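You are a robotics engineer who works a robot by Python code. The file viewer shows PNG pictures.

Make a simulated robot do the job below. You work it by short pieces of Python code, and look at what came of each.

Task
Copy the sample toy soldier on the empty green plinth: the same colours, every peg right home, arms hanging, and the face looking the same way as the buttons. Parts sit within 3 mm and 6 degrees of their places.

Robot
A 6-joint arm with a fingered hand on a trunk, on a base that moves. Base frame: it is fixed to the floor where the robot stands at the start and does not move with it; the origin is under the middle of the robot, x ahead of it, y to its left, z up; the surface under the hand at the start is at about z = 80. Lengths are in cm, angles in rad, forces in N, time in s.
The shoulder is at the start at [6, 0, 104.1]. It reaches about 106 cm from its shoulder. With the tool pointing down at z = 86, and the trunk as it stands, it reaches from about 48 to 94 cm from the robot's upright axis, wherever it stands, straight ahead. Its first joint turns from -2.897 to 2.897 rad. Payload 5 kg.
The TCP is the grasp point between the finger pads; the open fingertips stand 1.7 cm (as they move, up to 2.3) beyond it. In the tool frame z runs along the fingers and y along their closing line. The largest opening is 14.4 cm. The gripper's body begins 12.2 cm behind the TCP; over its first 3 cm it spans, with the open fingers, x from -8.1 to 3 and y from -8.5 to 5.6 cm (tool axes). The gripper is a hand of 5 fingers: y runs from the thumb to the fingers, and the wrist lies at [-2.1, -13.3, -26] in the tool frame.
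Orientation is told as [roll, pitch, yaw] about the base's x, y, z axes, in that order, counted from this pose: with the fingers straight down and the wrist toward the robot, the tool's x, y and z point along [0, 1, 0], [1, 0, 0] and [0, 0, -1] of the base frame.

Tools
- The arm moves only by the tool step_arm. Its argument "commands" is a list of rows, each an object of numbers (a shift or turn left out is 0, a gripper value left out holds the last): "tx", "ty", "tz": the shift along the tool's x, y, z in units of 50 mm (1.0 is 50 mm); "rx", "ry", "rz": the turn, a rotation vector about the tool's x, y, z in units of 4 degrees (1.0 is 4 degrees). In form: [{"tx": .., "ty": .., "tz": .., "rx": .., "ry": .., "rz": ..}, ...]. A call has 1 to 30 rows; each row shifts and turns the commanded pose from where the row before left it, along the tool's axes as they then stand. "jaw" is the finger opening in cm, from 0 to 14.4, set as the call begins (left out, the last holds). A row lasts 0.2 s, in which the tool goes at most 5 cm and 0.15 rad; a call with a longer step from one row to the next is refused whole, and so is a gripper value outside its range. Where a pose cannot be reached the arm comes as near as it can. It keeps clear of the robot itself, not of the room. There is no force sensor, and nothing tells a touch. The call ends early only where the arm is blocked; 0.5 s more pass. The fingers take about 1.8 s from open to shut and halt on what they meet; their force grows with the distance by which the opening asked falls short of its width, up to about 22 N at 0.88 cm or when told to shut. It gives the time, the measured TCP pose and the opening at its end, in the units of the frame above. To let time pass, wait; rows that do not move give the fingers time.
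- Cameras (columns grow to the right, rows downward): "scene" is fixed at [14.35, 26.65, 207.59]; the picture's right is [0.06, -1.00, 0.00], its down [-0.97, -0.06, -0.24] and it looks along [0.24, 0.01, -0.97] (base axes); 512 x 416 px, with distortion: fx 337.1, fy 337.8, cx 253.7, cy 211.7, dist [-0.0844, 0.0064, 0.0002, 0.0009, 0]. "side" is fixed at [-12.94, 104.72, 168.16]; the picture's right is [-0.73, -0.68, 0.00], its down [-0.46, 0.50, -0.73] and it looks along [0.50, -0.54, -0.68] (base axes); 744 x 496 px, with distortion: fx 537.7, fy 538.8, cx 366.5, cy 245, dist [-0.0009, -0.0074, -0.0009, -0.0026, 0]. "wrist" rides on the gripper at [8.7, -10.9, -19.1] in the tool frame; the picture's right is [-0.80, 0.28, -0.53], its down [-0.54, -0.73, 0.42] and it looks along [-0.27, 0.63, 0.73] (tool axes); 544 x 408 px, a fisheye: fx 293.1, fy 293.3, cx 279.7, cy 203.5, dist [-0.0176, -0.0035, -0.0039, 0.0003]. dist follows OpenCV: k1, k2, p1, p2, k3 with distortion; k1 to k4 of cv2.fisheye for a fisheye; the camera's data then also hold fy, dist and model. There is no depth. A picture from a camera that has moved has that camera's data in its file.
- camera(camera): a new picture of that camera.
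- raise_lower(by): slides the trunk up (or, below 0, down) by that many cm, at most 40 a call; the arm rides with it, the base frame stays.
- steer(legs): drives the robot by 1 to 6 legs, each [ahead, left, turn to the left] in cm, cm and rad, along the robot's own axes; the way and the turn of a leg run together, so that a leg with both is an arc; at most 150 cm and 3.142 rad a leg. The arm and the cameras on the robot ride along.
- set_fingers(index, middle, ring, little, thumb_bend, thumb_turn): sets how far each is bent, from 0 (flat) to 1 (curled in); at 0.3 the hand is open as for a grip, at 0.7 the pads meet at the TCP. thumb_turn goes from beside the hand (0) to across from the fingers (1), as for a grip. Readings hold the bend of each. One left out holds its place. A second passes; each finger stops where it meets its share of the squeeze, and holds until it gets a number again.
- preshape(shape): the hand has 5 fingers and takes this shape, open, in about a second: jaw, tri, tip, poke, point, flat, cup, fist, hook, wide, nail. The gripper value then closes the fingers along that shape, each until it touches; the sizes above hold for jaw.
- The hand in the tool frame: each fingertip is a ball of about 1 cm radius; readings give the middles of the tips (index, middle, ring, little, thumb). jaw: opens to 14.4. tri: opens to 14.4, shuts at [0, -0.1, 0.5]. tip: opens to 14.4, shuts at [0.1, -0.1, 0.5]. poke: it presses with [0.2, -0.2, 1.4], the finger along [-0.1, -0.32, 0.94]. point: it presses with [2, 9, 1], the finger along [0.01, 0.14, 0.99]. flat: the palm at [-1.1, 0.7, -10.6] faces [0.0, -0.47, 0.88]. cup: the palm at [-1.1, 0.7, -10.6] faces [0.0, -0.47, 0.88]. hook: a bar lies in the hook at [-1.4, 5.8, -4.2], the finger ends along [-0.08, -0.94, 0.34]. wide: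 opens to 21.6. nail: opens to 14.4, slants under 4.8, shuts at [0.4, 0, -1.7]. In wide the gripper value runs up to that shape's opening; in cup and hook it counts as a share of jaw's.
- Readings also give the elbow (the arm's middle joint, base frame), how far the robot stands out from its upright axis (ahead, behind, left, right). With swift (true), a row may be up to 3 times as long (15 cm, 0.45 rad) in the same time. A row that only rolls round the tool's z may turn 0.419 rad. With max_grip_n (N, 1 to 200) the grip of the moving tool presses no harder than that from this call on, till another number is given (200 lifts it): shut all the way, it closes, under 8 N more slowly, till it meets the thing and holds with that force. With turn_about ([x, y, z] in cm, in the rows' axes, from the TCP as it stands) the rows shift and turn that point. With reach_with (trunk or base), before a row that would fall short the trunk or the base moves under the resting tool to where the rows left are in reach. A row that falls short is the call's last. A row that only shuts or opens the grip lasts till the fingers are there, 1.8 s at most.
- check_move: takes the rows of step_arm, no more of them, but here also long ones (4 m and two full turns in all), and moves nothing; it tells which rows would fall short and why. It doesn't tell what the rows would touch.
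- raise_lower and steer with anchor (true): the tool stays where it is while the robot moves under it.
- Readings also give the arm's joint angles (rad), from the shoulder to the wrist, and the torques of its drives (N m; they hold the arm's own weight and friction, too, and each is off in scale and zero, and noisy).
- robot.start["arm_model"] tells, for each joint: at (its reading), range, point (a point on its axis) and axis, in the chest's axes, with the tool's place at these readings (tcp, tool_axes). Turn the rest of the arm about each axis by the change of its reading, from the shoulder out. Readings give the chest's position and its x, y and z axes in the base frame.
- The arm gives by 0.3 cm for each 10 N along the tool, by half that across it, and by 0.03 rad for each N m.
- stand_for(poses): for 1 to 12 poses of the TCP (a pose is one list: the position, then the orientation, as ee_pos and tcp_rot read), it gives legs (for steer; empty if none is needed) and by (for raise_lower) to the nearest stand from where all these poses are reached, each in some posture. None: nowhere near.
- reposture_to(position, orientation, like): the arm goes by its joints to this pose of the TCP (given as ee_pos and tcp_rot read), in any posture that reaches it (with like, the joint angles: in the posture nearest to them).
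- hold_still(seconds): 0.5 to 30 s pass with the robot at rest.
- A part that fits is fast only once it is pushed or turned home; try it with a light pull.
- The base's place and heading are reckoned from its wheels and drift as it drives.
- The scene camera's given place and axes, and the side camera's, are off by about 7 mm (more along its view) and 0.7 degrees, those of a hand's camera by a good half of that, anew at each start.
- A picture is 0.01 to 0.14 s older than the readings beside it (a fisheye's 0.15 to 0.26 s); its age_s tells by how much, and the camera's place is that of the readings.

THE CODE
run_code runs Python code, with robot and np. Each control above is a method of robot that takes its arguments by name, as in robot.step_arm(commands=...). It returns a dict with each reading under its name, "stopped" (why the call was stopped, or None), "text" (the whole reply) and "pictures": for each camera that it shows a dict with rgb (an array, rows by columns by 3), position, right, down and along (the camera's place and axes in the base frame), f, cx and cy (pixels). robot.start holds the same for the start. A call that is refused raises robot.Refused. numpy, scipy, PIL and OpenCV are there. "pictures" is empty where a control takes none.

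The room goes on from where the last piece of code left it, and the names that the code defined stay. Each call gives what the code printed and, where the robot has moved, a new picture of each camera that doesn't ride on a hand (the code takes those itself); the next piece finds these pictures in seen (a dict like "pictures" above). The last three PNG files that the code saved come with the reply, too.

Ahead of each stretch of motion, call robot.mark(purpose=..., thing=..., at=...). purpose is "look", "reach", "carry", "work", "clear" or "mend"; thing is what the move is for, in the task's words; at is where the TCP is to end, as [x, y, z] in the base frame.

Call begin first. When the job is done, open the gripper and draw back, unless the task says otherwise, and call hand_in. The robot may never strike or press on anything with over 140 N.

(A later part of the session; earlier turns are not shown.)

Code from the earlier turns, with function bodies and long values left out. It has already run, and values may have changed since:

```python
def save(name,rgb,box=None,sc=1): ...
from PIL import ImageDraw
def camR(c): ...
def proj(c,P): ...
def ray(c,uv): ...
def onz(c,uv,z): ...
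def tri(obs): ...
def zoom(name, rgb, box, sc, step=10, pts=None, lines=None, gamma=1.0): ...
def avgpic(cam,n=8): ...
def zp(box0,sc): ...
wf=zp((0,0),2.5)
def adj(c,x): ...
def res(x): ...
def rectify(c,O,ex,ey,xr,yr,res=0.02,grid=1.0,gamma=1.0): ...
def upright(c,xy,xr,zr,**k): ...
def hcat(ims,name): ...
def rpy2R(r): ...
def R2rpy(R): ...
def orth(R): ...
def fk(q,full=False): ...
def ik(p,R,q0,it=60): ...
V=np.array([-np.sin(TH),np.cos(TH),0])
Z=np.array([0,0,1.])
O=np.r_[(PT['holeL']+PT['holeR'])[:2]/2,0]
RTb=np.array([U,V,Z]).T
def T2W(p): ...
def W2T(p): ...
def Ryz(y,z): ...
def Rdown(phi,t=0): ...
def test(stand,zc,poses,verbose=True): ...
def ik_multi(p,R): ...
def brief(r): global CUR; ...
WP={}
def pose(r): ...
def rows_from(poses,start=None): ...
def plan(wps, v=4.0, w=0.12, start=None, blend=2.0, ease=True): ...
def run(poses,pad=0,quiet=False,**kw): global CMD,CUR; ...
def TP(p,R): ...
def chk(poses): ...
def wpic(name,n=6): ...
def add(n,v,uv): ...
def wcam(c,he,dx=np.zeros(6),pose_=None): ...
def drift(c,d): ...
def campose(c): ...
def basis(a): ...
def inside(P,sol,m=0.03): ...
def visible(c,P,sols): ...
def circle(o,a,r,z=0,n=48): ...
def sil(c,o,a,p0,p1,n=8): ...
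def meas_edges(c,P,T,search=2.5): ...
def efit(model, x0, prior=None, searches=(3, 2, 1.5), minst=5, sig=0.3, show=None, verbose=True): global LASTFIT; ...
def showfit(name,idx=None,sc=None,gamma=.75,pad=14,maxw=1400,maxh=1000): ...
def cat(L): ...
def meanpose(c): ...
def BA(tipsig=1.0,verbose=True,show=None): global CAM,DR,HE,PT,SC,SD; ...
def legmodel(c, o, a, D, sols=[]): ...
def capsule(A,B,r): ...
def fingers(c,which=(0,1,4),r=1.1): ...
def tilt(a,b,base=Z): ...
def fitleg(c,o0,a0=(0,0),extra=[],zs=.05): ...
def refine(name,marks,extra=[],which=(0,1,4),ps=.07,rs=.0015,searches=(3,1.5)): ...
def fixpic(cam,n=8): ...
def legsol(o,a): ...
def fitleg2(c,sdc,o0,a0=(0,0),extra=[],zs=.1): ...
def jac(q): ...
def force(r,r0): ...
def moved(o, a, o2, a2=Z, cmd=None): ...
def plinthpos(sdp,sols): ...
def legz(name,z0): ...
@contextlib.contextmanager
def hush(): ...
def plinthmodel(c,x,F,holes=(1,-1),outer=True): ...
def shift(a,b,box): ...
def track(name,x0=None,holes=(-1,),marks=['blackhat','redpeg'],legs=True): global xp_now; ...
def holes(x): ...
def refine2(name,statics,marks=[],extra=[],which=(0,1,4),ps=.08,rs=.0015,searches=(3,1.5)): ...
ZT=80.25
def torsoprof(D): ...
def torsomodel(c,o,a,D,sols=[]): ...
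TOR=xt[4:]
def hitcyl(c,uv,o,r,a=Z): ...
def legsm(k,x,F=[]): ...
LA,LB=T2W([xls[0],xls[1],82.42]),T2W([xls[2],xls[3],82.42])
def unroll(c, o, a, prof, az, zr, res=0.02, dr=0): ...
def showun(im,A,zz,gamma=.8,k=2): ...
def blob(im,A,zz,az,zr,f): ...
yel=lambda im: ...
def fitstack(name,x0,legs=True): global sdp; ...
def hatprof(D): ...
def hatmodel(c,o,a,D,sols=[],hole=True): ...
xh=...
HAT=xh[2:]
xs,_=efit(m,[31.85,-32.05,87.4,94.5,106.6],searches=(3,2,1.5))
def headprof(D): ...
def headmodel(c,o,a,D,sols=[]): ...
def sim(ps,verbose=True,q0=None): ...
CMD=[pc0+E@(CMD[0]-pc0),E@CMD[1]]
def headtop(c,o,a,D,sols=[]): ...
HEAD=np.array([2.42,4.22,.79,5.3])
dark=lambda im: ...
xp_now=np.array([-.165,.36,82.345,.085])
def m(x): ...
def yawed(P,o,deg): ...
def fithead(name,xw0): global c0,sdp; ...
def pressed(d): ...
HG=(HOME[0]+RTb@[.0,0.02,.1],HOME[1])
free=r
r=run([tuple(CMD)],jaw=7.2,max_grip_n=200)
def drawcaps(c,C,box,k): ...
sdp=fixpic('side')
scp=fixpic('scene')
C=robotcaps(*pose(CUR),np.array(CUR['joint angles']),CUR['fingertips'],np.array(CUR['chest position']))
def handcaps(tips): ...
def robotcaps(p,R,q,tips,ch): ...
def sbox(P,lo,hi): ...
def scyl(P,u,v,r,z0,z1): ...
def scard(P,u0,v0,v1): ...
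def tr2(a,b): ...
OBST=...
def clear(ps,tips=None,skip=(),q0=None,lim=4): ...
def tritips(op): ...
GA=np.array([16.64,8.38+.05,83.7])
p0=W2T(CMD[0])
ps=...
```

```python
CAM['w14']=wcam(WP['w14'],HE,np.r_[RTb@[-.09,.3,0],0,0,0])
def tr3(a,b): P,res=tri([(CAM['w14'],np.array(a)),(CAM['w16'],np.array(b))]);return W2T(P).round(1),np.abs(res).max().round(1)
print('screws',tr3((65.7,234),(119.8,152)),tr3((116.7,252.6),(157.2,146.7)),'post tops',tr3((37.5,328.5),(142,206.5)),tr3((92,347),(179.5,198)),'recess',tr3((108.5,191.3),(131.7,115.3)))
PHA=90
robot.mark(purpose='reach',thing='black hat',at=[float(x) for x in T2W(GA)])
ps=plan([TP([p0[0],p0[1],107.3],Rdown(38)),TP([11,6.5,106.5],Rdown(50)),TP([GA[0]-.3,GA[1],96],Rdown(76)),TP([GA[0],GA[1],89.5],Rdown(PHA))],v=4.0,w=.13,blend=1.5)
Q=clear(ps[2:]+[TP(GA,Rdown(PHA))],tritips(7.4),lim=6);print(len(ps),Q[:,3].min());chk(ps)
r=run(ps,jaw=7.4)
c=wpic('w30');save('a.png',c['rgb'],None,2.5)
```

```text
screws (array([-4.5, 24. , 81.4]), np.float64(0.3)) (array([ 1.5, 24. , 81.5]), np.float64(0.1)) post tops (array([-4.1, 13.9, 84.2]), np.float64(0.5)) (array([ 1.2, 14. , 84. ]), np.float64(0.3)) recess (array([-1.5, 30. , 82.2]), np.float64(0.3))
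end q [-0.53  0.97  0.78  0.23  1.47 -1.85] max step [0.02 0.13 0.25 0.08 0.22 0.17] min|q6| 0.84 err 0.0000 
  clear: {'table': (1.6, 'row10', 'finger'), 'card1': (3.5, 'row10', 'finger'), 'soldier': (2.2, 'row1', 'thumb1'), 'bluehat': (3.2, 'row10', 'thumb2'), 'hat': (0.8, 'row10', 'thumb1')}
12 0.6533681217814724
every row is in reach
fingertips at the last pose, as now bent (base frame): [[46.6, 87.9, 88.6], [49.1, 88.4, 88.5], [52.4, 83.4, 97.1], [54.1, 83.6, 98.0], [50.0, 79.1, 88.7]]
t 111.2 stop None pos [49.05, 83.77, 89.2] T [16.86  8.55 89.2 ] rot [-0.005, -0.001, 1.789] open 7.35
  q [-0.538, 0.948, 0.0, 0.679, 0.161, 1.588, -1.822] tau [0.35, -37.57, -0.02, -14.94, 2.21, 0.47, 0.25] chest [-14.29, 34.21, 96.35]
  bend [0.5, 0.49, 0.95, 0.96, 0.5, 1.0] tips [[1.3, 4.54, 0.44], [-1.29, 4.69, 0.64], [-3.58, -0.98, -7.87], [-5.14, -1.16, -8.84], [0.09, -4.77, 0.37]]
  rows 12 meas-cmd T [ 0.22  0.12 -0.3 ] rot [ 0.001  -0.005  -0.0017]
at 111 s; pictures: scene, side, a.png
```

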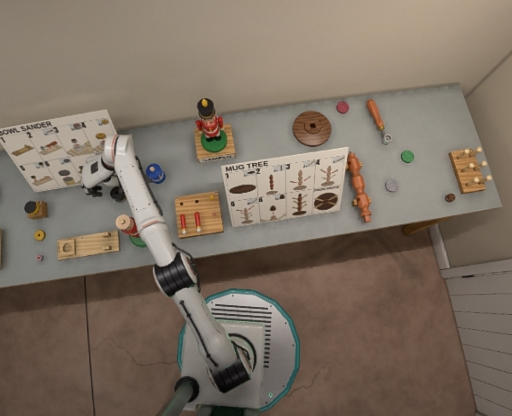

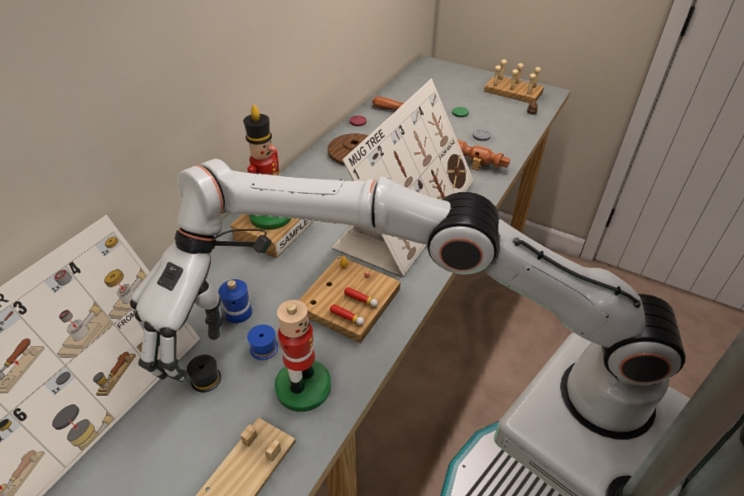

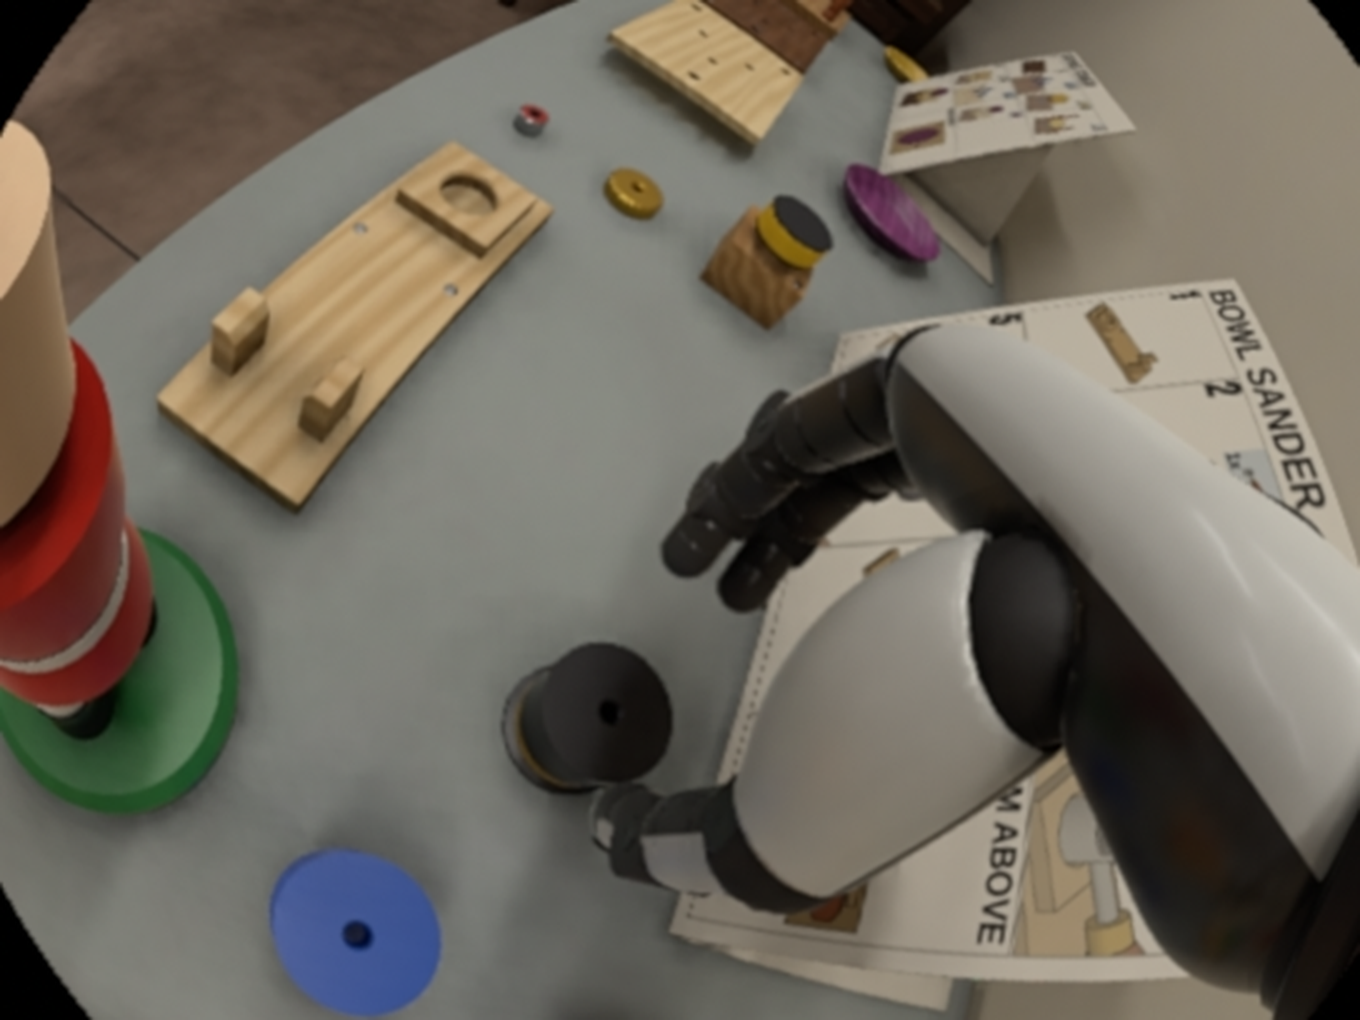

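```python
oHat=T2W([xh[0],xh[1],ZT]);TS=(T2W([-.14,.33,89.5]),Z,torsoprof(TOR))
c=refine2('w30',[lambda c,F:hatmodel(c,oHat,Z,HAT,F),lambda c,F:plinthmodel(c,xp_now,F+[TS,legsol(LA,Z),legsol(LB,Z)],holes=())],['bluehat'],ps=.15,rs=.003,searches=(5,3,1.5));showfit('a.png')
sdp=fixpic('side');scp=fixpic('scene')
def m(x):
    ot=T2W(x[:3]);at=tilt(*x[3:5]);o=ot+at*x[5]+RTb@[x[6],x[7],0];hs=(o,at,headprof(HEAD))
    return [torsomodel(sdp,ot,at,TOR,[hs]),headtop(sdp,o,at,HEAD,[]),headtop(scp,o,at,HEAD,[])]
xs2,_=efit(m,[-.14,.33,89.5,0,0,8.14,0,0],prior=lambda x:np.r_[x[6:8]/.05,(x[2]-89.5)/.05,x[3:5]/.01]);showfit('b.png')
ot=T2W(xs2[:3]);at=tilt(*xs2[3:5]);oHd=ot+at*xs2[5]+RTb@[xs2[6],xs2[7],0];print('head top',W2T(oHd+4.22*at))
d=W2T(c['tp'])-W2T(CMD[0]);print(d)
```

```text
n 350 med|r| px 0.19 x [-0.059  0.266  0.003  0.004  0.    -0.002] sd [0.016 0.024 0.028 0.003 0.002 0.001]
w30 TCP T [16.816  8.658 89.175] -cmd [ 0.18  0.23 -0.32]
n 412 med|r| px 0.15 x [-0.119  0.318 89.469  0.003  0.005  8.114  0.026 -0.015] sd [0.057 0.058 0.097 0.005 0.005 0.1   0.063 0.064]
head top [ -0.02972534   0.26086853 101.80327998]
[ 0.17633908  0.22821335 -0.32466959]
at 111 s; pictures: a.png, b.png
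```

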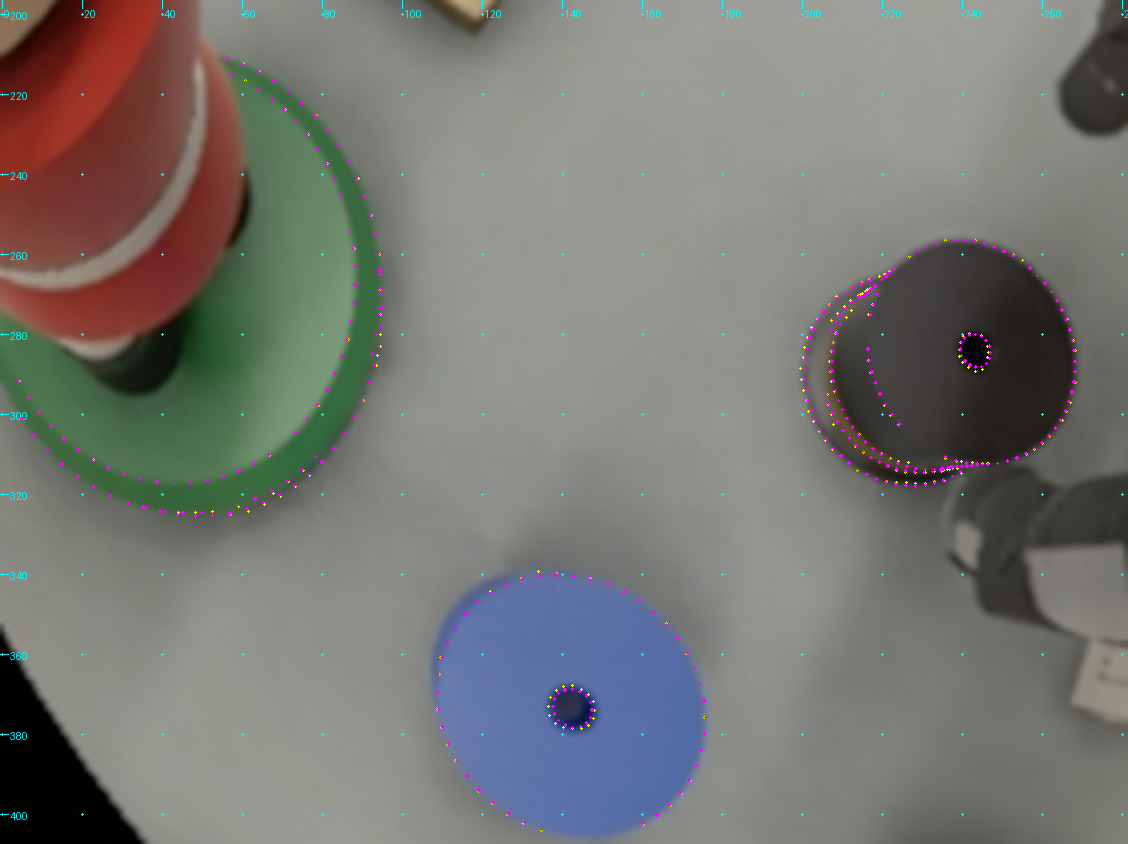

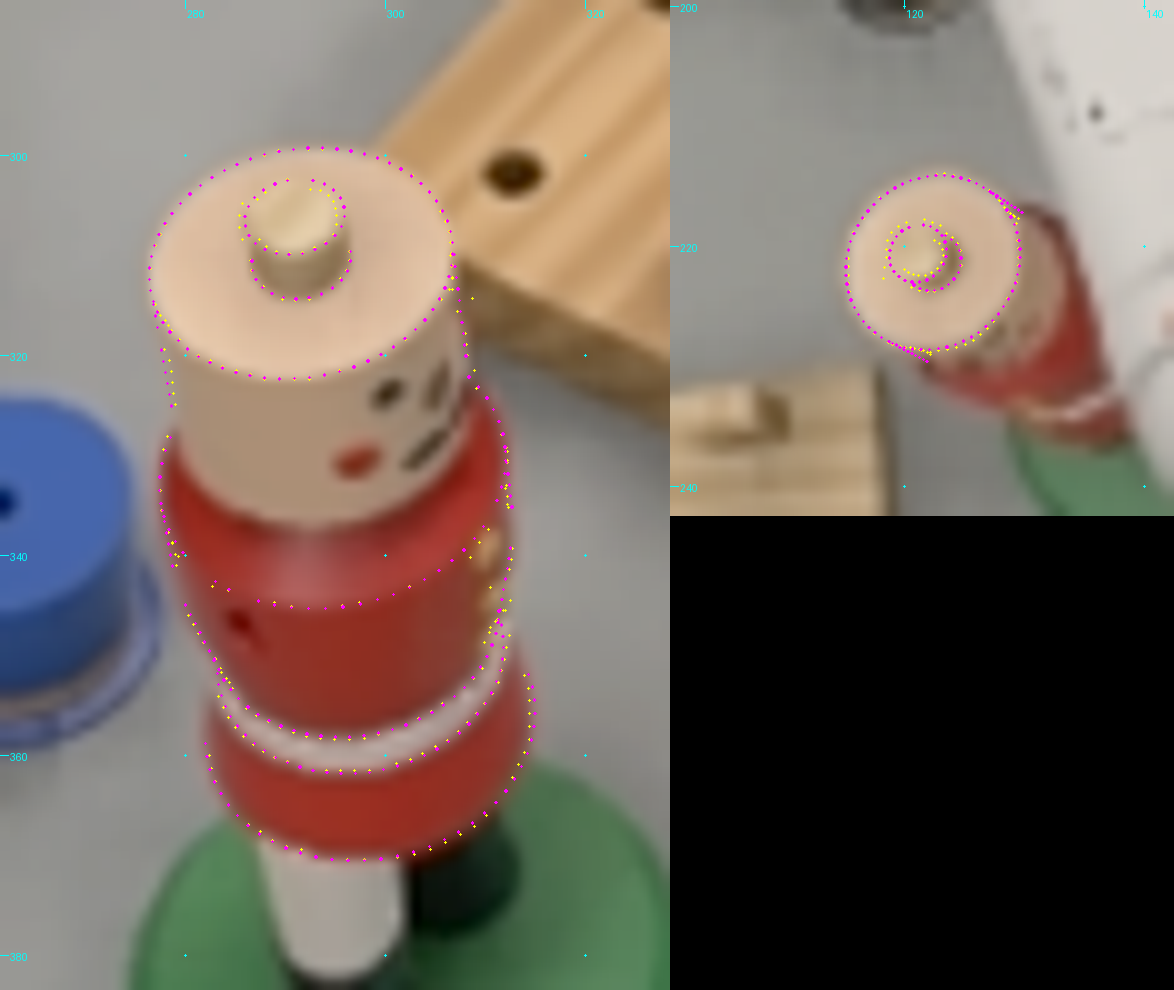

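```python
GA=np.array([16.64-.16,8.44-.2,83.7])
r=run(plan([TP(GA+[0,0,3.2],Rdown(PHA)),TP(GA,Rdown(PHA))],v=2.2),jaw=7.0,quiet=True)
r=run([tuple(CMD)],jaw=0,pad=1)
c0=wpic('w31');meanpose(c0);c=wcam(c0,HE,np.r_[RTb@[0,.2,0],0,0,0]);F=fingers(c)
x,_=efit(lambda x:[hatmodel(c,T2W([*x,ZT]),Z,HAT,F)],[16.64,8.38],searches=(4,3,2,1.5));showfit('b.png')
inh=c['tR'].T@(T2W([*x,ZT])-c['tp']);print('in tool',inh)
if 3.6<CUR['opening']<5.2:
    PH4=40;off=Rdown(PH4)@inh
    HV=np.array([-.06-off[0],.28-off[1]-.1,101.84+2.2+inh[2]+.3])
    robot.mark(purpose='carry',thing='black hat',at=[float(x) for x in T2W(HV-[0,0,2.2])])
    ps=plan([TP(GA+[0,0,1.5],Rdown(PHA))],v=1.5)
    ps+=plan([TP([GA[0],GA[1],90],Rdown(PHA-3)),TP([15,8,98],Rdown(72)),TP([9,5,109],Rdown(52)),TP(HV+[0,0,1.5],Rdown(PH4)),TP(HV,Rdown(PH4))],v=3.8,w=.13,blend=1.5,start=ps[-1])
    Q=clear(ps,skip=('hat',),lim=6);print(Q[:,3].min(),[W2T(p).round(1).tolist() for p,R in ps[-7:]])
    r=run(ps)
    c=wpic('w32');save('a.png',c['rgb'],None,2.5)
```

```text
rows 4 meas-cmd T [ 0.05  0.01 -0.38] rot [-0.     -0.001  -0.0027]
t 114.2 stop None pos [48.81, 83.37, 83.27] T [16.54  8.21 83.27] rot [-0.001, 0.0, 1.788] open 4.33
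  q [-0.536, 0.946, 0.0, 0.824, 0.241, 1.445, -1.857] tau [0.65, -37.28, -0.04, -15.03, 2.26, 0.56, 0.17] chest [-14.29, 34.21, 96.34]
  bend [0.59, 0.58, 0.97, 0.98, 0.57, 1.0] tips [[1.16, 2.96, 0.59], [-1.25, 3.09, 0.6], [-3.53, -0.95, -8.19], [-5.09, -1.13, -9.04], [0.01, -3.36, 0.42]]
  rows 2 meas-cmd T [ 0.06 -0.03 -0.43] rot [-0.     -0.001  -0.0027]
n 101 med|r| px 0.13 x [16.764  7.978] sd [0.01  0.013]
in tool [-0.13696752 -0.31055119  3.03297569]
end q [-0.62 -0.01  1.63 -0.06  1.06 -0.66] max step [0.01 0.13 0.17 0.06 0.07 0.15] min|q6| 1.06 err 0.0000 
  clear: {'table': (3.1, 'row0', 'finger'), 'card1': (4.4, 'row0', 'finger'), 'soldier': (2.6, 'row11', 'finger'), 'bluehat': (4.5, 'row0', 'thumb2')}
0.7728061412355522 [[13.2, 7.1, 101.3], [11.5, 6.2, 104.5], [9.7, 5.4, 107.7], [7.1, 4.0, 109.0], [3.7, 2.3, 108.9], [0.7, 0.8, 108.6], [0.1, 0.5, 107.4]]
t 117.2 stop None pos [34.37, 72.2, 107.09] T [  0.01   0.46 107.09] rot [-0.003, -0.002, 0.922] open 4.11
  q [-0.627, -0.01, 0.0, 1.642, -0.054, 1.047, -0.667] tau [0.49, -20.09, 0.14, -17.07, 0.71, -1.66, 0.17] chest [-14.33, 34.09, 96.15]
  bend [0.59, 0.59, 1.0, 1.0, 0.57, 1.0] tips [[1.19, 2.91, 0.62], [-1.09, 3.1, 0.61], [-3.56, -0.63, -9.28], [-5.14, -0.86, -10.06], [0.01, -3.36, 0.42]]
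  rows 12 meas-cmd T [-0.08 -0.02 -0.28] rot [-0.001  -0.0035  0.004 ]
at 117 s; pictures: scene, side, b.png, a.png
```

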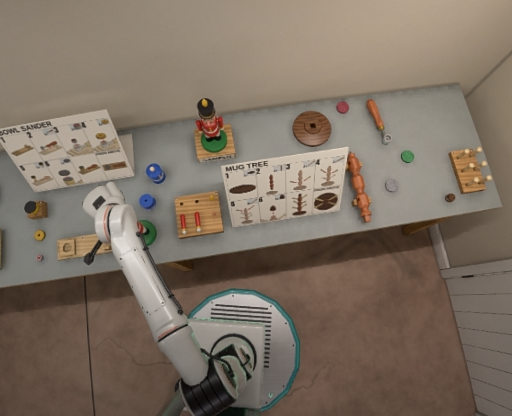

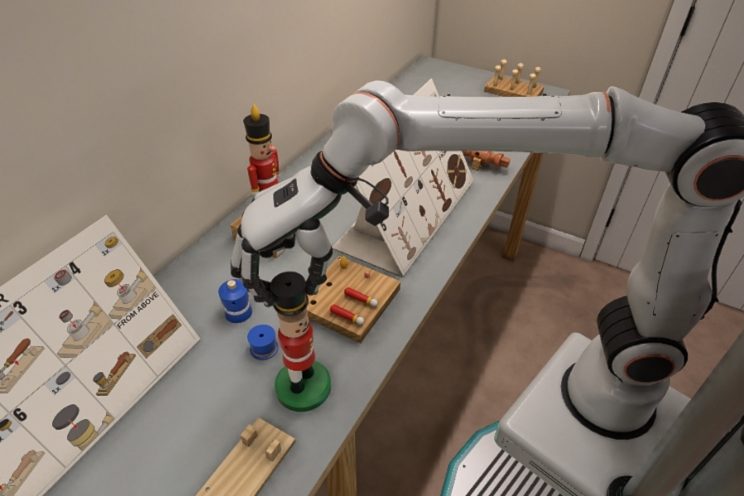

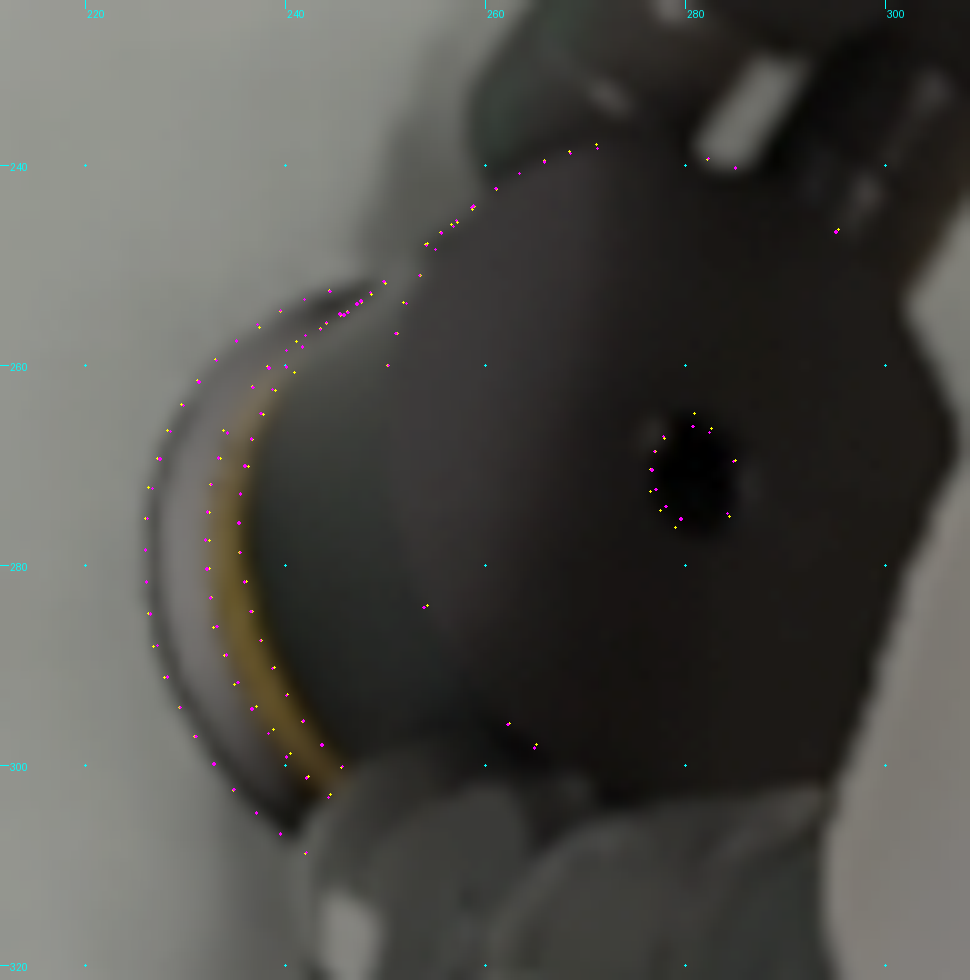

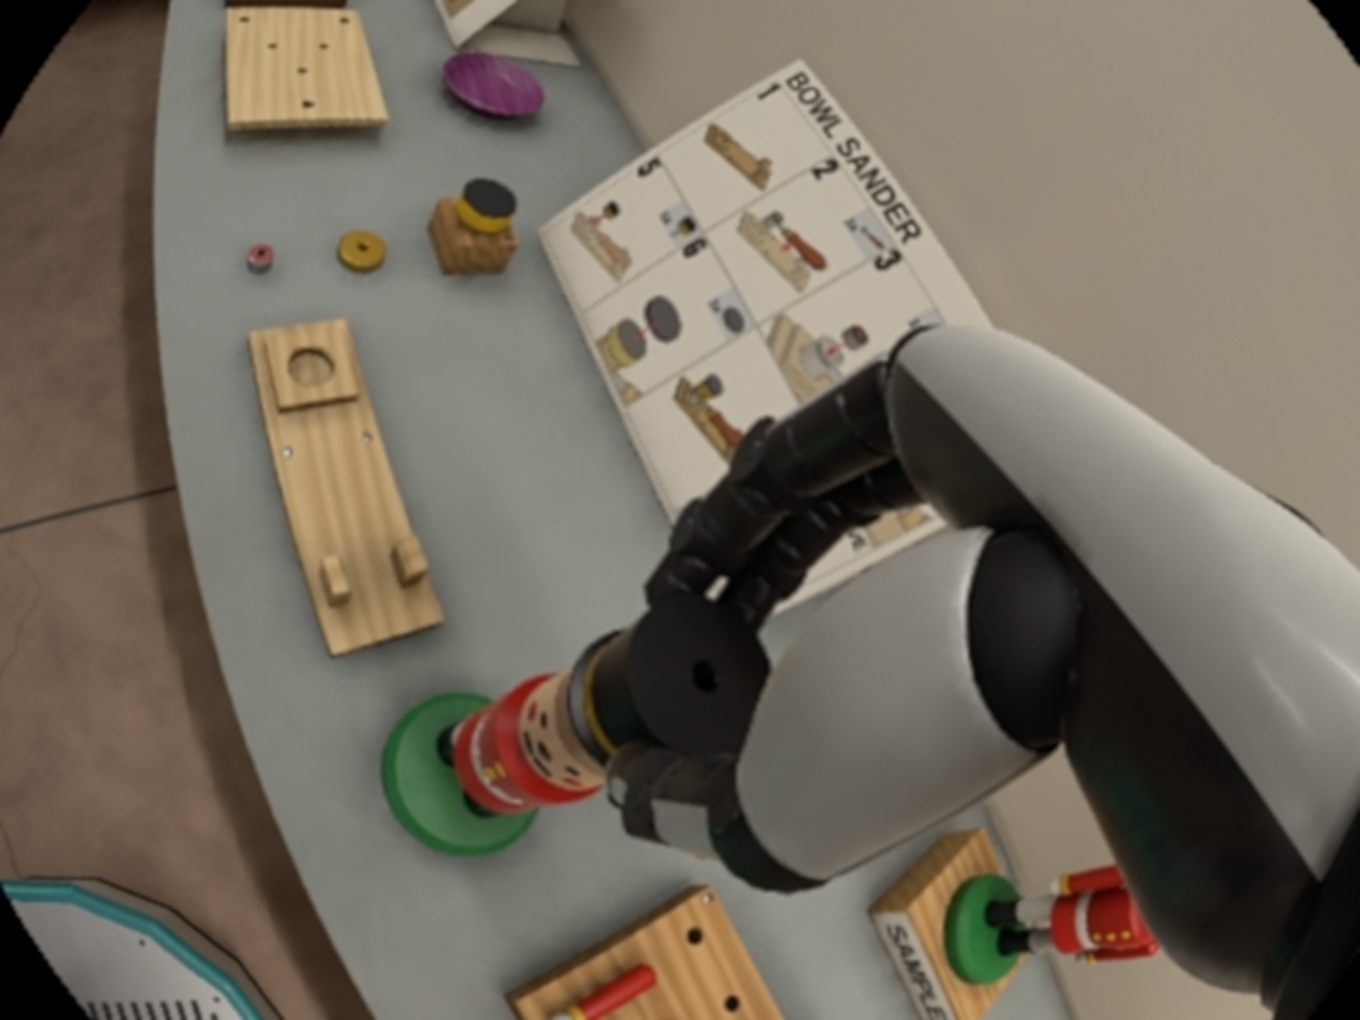

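```python
def fithat(name,new=True,inh=inh):
    global sdp,c0
    sdp=fixpic('side');c0=wpic(name) if new else WP[name];meanpose(c0);c=wcam(c0,HE,np.r_[RTb@[0,.1,0],0,0,0]);F=fingers(c)
    og=c['tp']+c['tR']@inh
    xw,_=efit(lambda x:[hatmodel(c,T2W(x[:3]),tilt(*x[3:5]),HAT,F)],[*W2T(og),0,0],prior=lambda x:np.r_[(x[2]-og[2])/.1,x[3:]/.02],searches=(3,2,1.5),verbose=False)
    def m(x):
        c=wcam(c0,HE,x[:6]);o=T2W(x[6:9]);a=tilt(*x[9:11]);hat=(o,a,hatprof(HAT));oh=T2W(x[11:14]);hs=(oh,at,headprof(HEAD));ts=(ot,at,torsoprof(TOR));L=[ts,hs,hat,legsol(LA,Z),legsol(LB,Z)]
        return [plinthmodel(c,xp_now,F+L,holes=()),torsomodel(c,ot,at,TOR,F+[hs,hat]),headtop(c,oh,at,HEAD,F+[hat]),headtop(sdp,oh,at,HEAD,F+[hat]),hatmodel(c,o,a,HAT,F),hatmodel(sdp,o,a,HAT,F)]
    x,sd=efit(m,[*(RTb@[0,.1,0]),0,0,0]+list(xw)+list(W2T(oHd)),prior=lambda x:np.r_[x[:3]/.12,x[3:6]/.003,x[9:11]/.02,(x[11:14]-W2T(oHd))/.04]*2,verbose=False,searches=(3,2,1.5))
    c=wcam(c0,HE,x[:6]);CAM[name]=c;o=T2W(x[6:9]);a=tilt(*x[9:11]);oh=T2W(x[11:14])
    print('tcp',W2T(c['tp']).round(2),'hat',x[6:9].round(2),(RTb.T@a).round(3),'in tool',(c['tR'].T@(o-c['tp'])).round(2),'head top',W2T(oh+4.22*at).round(2),'sd',sd[6:9].round(2))
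    return c,o,a,oh+4.25*at
c,o,a,seat=fithat('w32',False);showfit('a.png')
```

```text
tcp [  0.02   0.53 107.09] hat [ -0.02   0.25 104.  ] [-0.005  0.008  1.   ] in tool [-0.18 -0.22  3.09] head top [ -0.03   0.25 101.86] sd [0.03 0.03 0.04]
at 117 s; pictures: a.png
```

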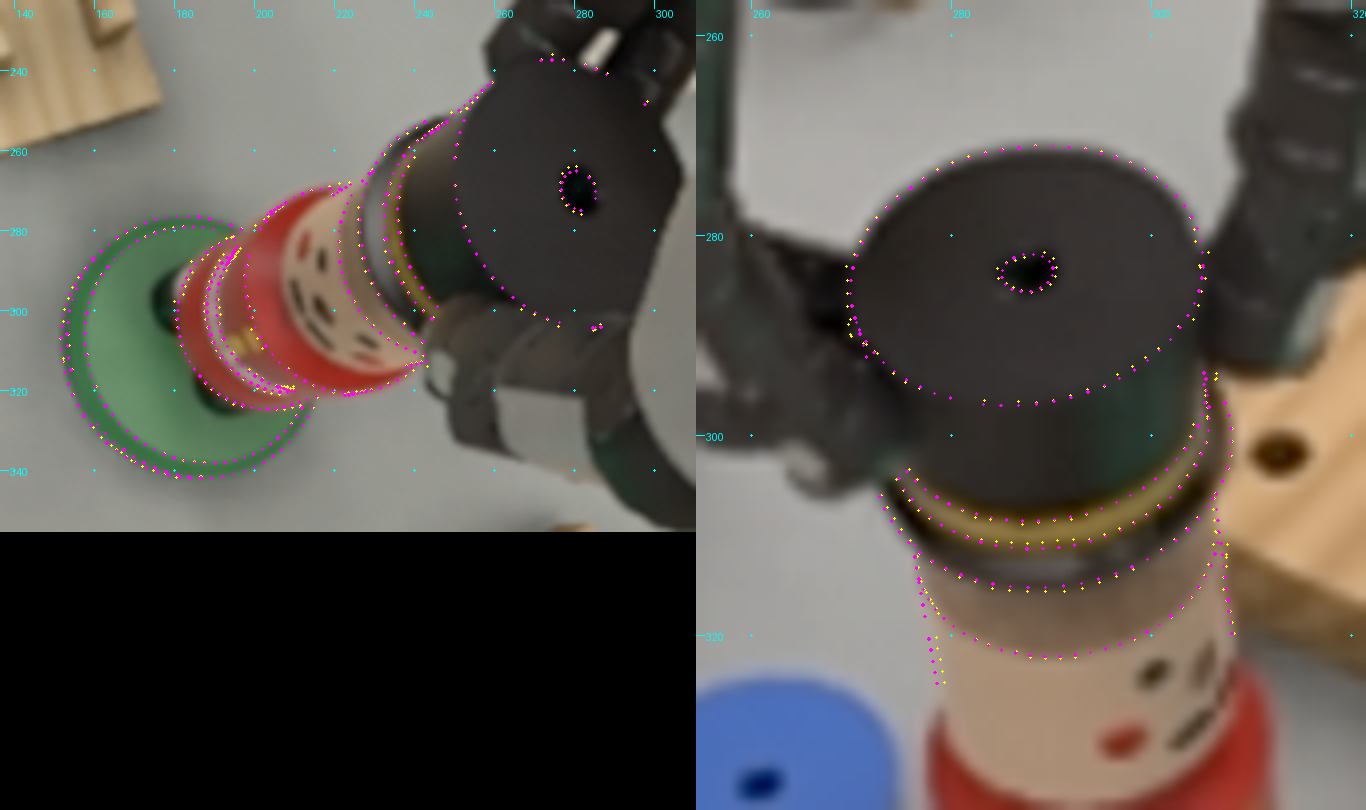

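```python
free=CUR
HOME=(CMD[0]+(seat-o),CMD[1])
robot.mark(purpose='work',thing='black hat',at=[float(x) for x in HOME[0]])
r=run(plan([(HOME[0]-.4*Z,HOME[1])],v=.45,ease=False));force(r,free)
c,o,a,seat=fithat('w33');showfit('a.png')
```

```text
t 118.5 stop None pos [34.36, 72.32, 104.8] T [  0.03   0.58 104.8 ] rot [-0.003, -0.004, 0.922] open 4.16
  q [-0.63, -0.01, 0.0, 1.695, -0.026, 0.983, -0.66] tau [-0.09, -17.23, 0.14, -13.63, 0.61, -1.17, 0.19] chest [-14.36, 34.06, 96.16]
  bend [0.59, 0.59, 1.0, 1.0, 0.57, 1.0] tips [[1.19, 2.91, 0.62], [-1.09, 3.1, 0.61], [-3.56, -0.63, -9.28], [-5.14, -0.86, -10.06], [0.01, -3.36, 0.42]]
  rows 6 meas-cmd T [-0.05  0.09 -0.06] rot [ 0.0003 -0.005   0.004 ]
  dtau [-0.58  2.86  3.44 -0.1   0.49  0.02] push T [-0.1  1.1 -5.8]
tcp [  0.     0.62 105.01] hat [  0.01   0.35 101.82] [0.001 0.005 1.   ] in tool [-0.2  -0.17  3.19] head top [ -0.03   0.28 101.8 ] sd [0.03 0.02 0.04]
at 119 s; pictures: scene, side, a.png
```

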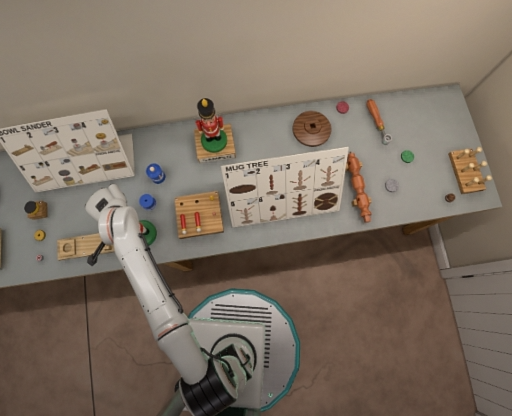

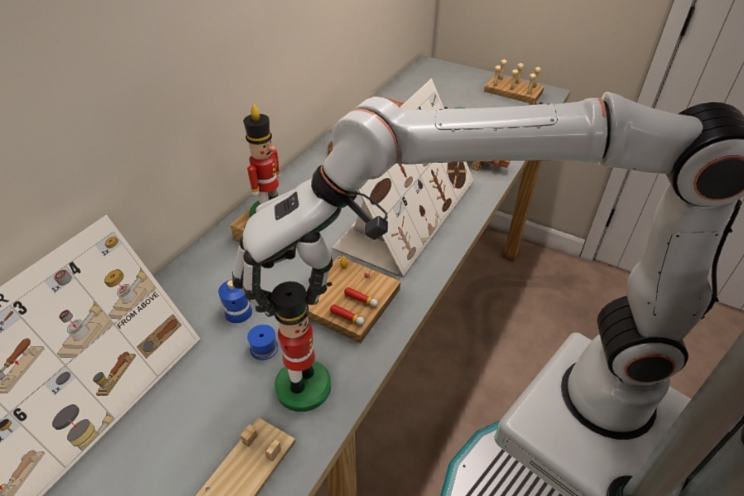

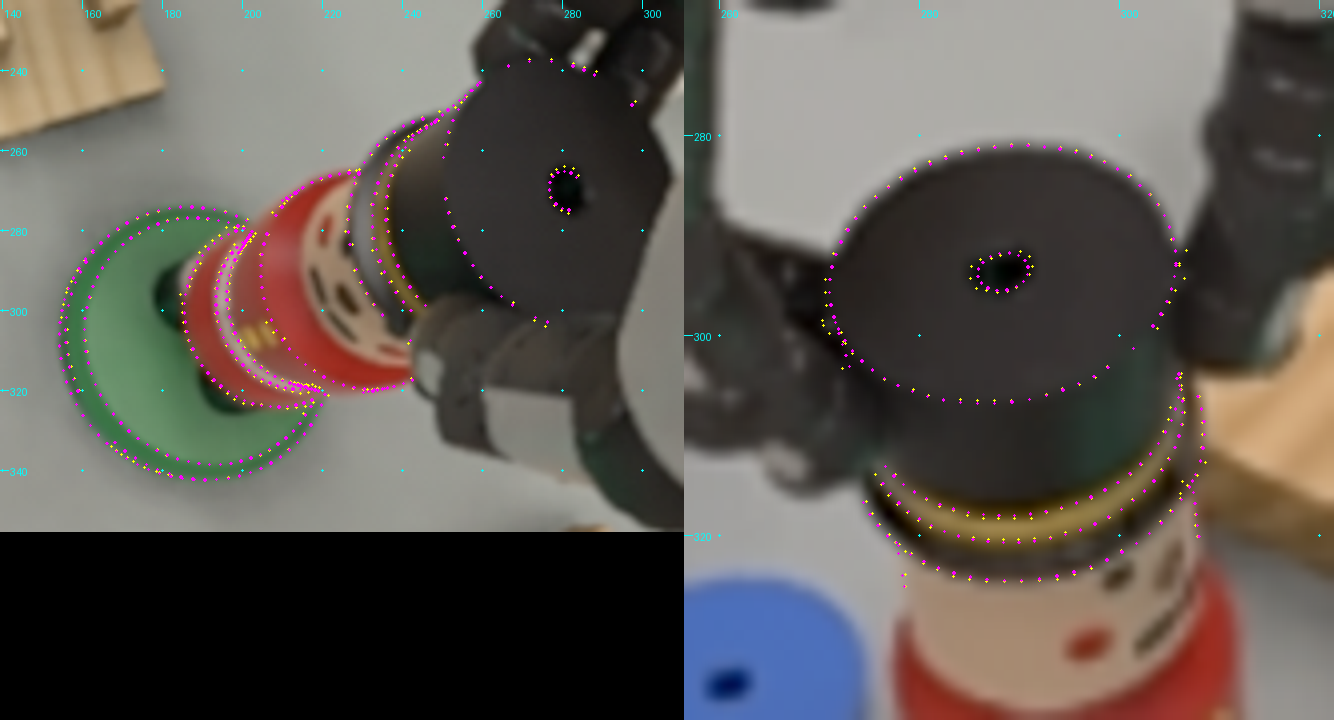

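```python
# arm: origin on its long axis at the peg; d points to the hand; n points along the peg
def armprof(D):
    z0,r0,z1,r1,zc0,zc1,rc,zb,rb=D
    B=[(rb*np.sin(t),zb-rb*np.cos(t)) for t in np.linspace(1.2,np.pi,7)]
    return [(r0*.55,z0),(r0,z1),(r1,zc0-.001),(rc,zc0),(rc,zc1)]+[b for b in B if b[1]>zc1]
def armmodel(c,o,d,D,sols=[]):
    z0,r0,z1,r1,zc0,zc1,rc,zb,rb=D;b=o+d*zb;v=np.asarray(c['position'])-b
    return (c,*cat([circle(o,d,r0*.55,z0,n=24),sil(c,o,d,(r0*.55,z0),(r0,z1),3),sil(c,o,d,(r0,z1),(r1,zc0),16),circle(o,d,rc,zc0,n=32),circle(o,d,rc,zc1,n=32),circle(b,v,rb,n=32)]),[(o,d,armprof(D))]+sols)
def adir(az,el): return RTb@np.array([np.cos(az)*np.cos(el),np.sin(az)*np.cos(el),np.sin(el)])
def m(x):
    L=[]
    for v in('w1','w2','w3','w4','w10','w11','sd'):
        c=CAM[v];F=fingers(c) if v[0]=='w' and 'tips' in c else []
        L+=[armmodel(c,T2W([2.7,x[0],x[2]]),adir(x[3],x[5]),x[6:],F),armmodel(c,T2W([2.7,x[1],x[2]]),adir(x[4],x[5]),x[6:],F)]
    return L
x0=np.array([-16.07,-22.08,83.75,np.pi,np.pi-.085,0,-.95,.92,-.5,.75,4.1,4.7,.92,5.38,.85])
xa,_=efit(m,x0,prior=lambda x:(x-x0)/.3,searches=(3,2,1.5,1.5));showfit('a.png',idx=[2,4,6],maxw=1900);ARM=xa[6:]
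hcat([zoom(None,WP['w32']['rgb'],(400,335,475,395),9,gamma=.8),zoom(None,WP['w10']['rgb'],(365,95,455,165),8,gamma=.8)],'b.png')
so=T2W([xs[0],xs[1],0])
hcat([rectify(CAM[v],so,-V,Z,(-6,6),(92,112),res=.025) for v in('w1','w10')],'c.png')
```

```text
n 1514 med|r| px 0.22 x [-16.119 -21.629  83.67    3.147   3.146   0.009  -1.206   0.904  -0.883   0.756   4.141   4.755   0.555   5.393   0.759] sd [0.01  0.015 0.033 0.003 0.004 0.009 0.011 0.009 0.041 0.009 0.007 0.007 0.025 0.01  0.007]
at 119 s; pictures: a.png, b.png, c.png
```

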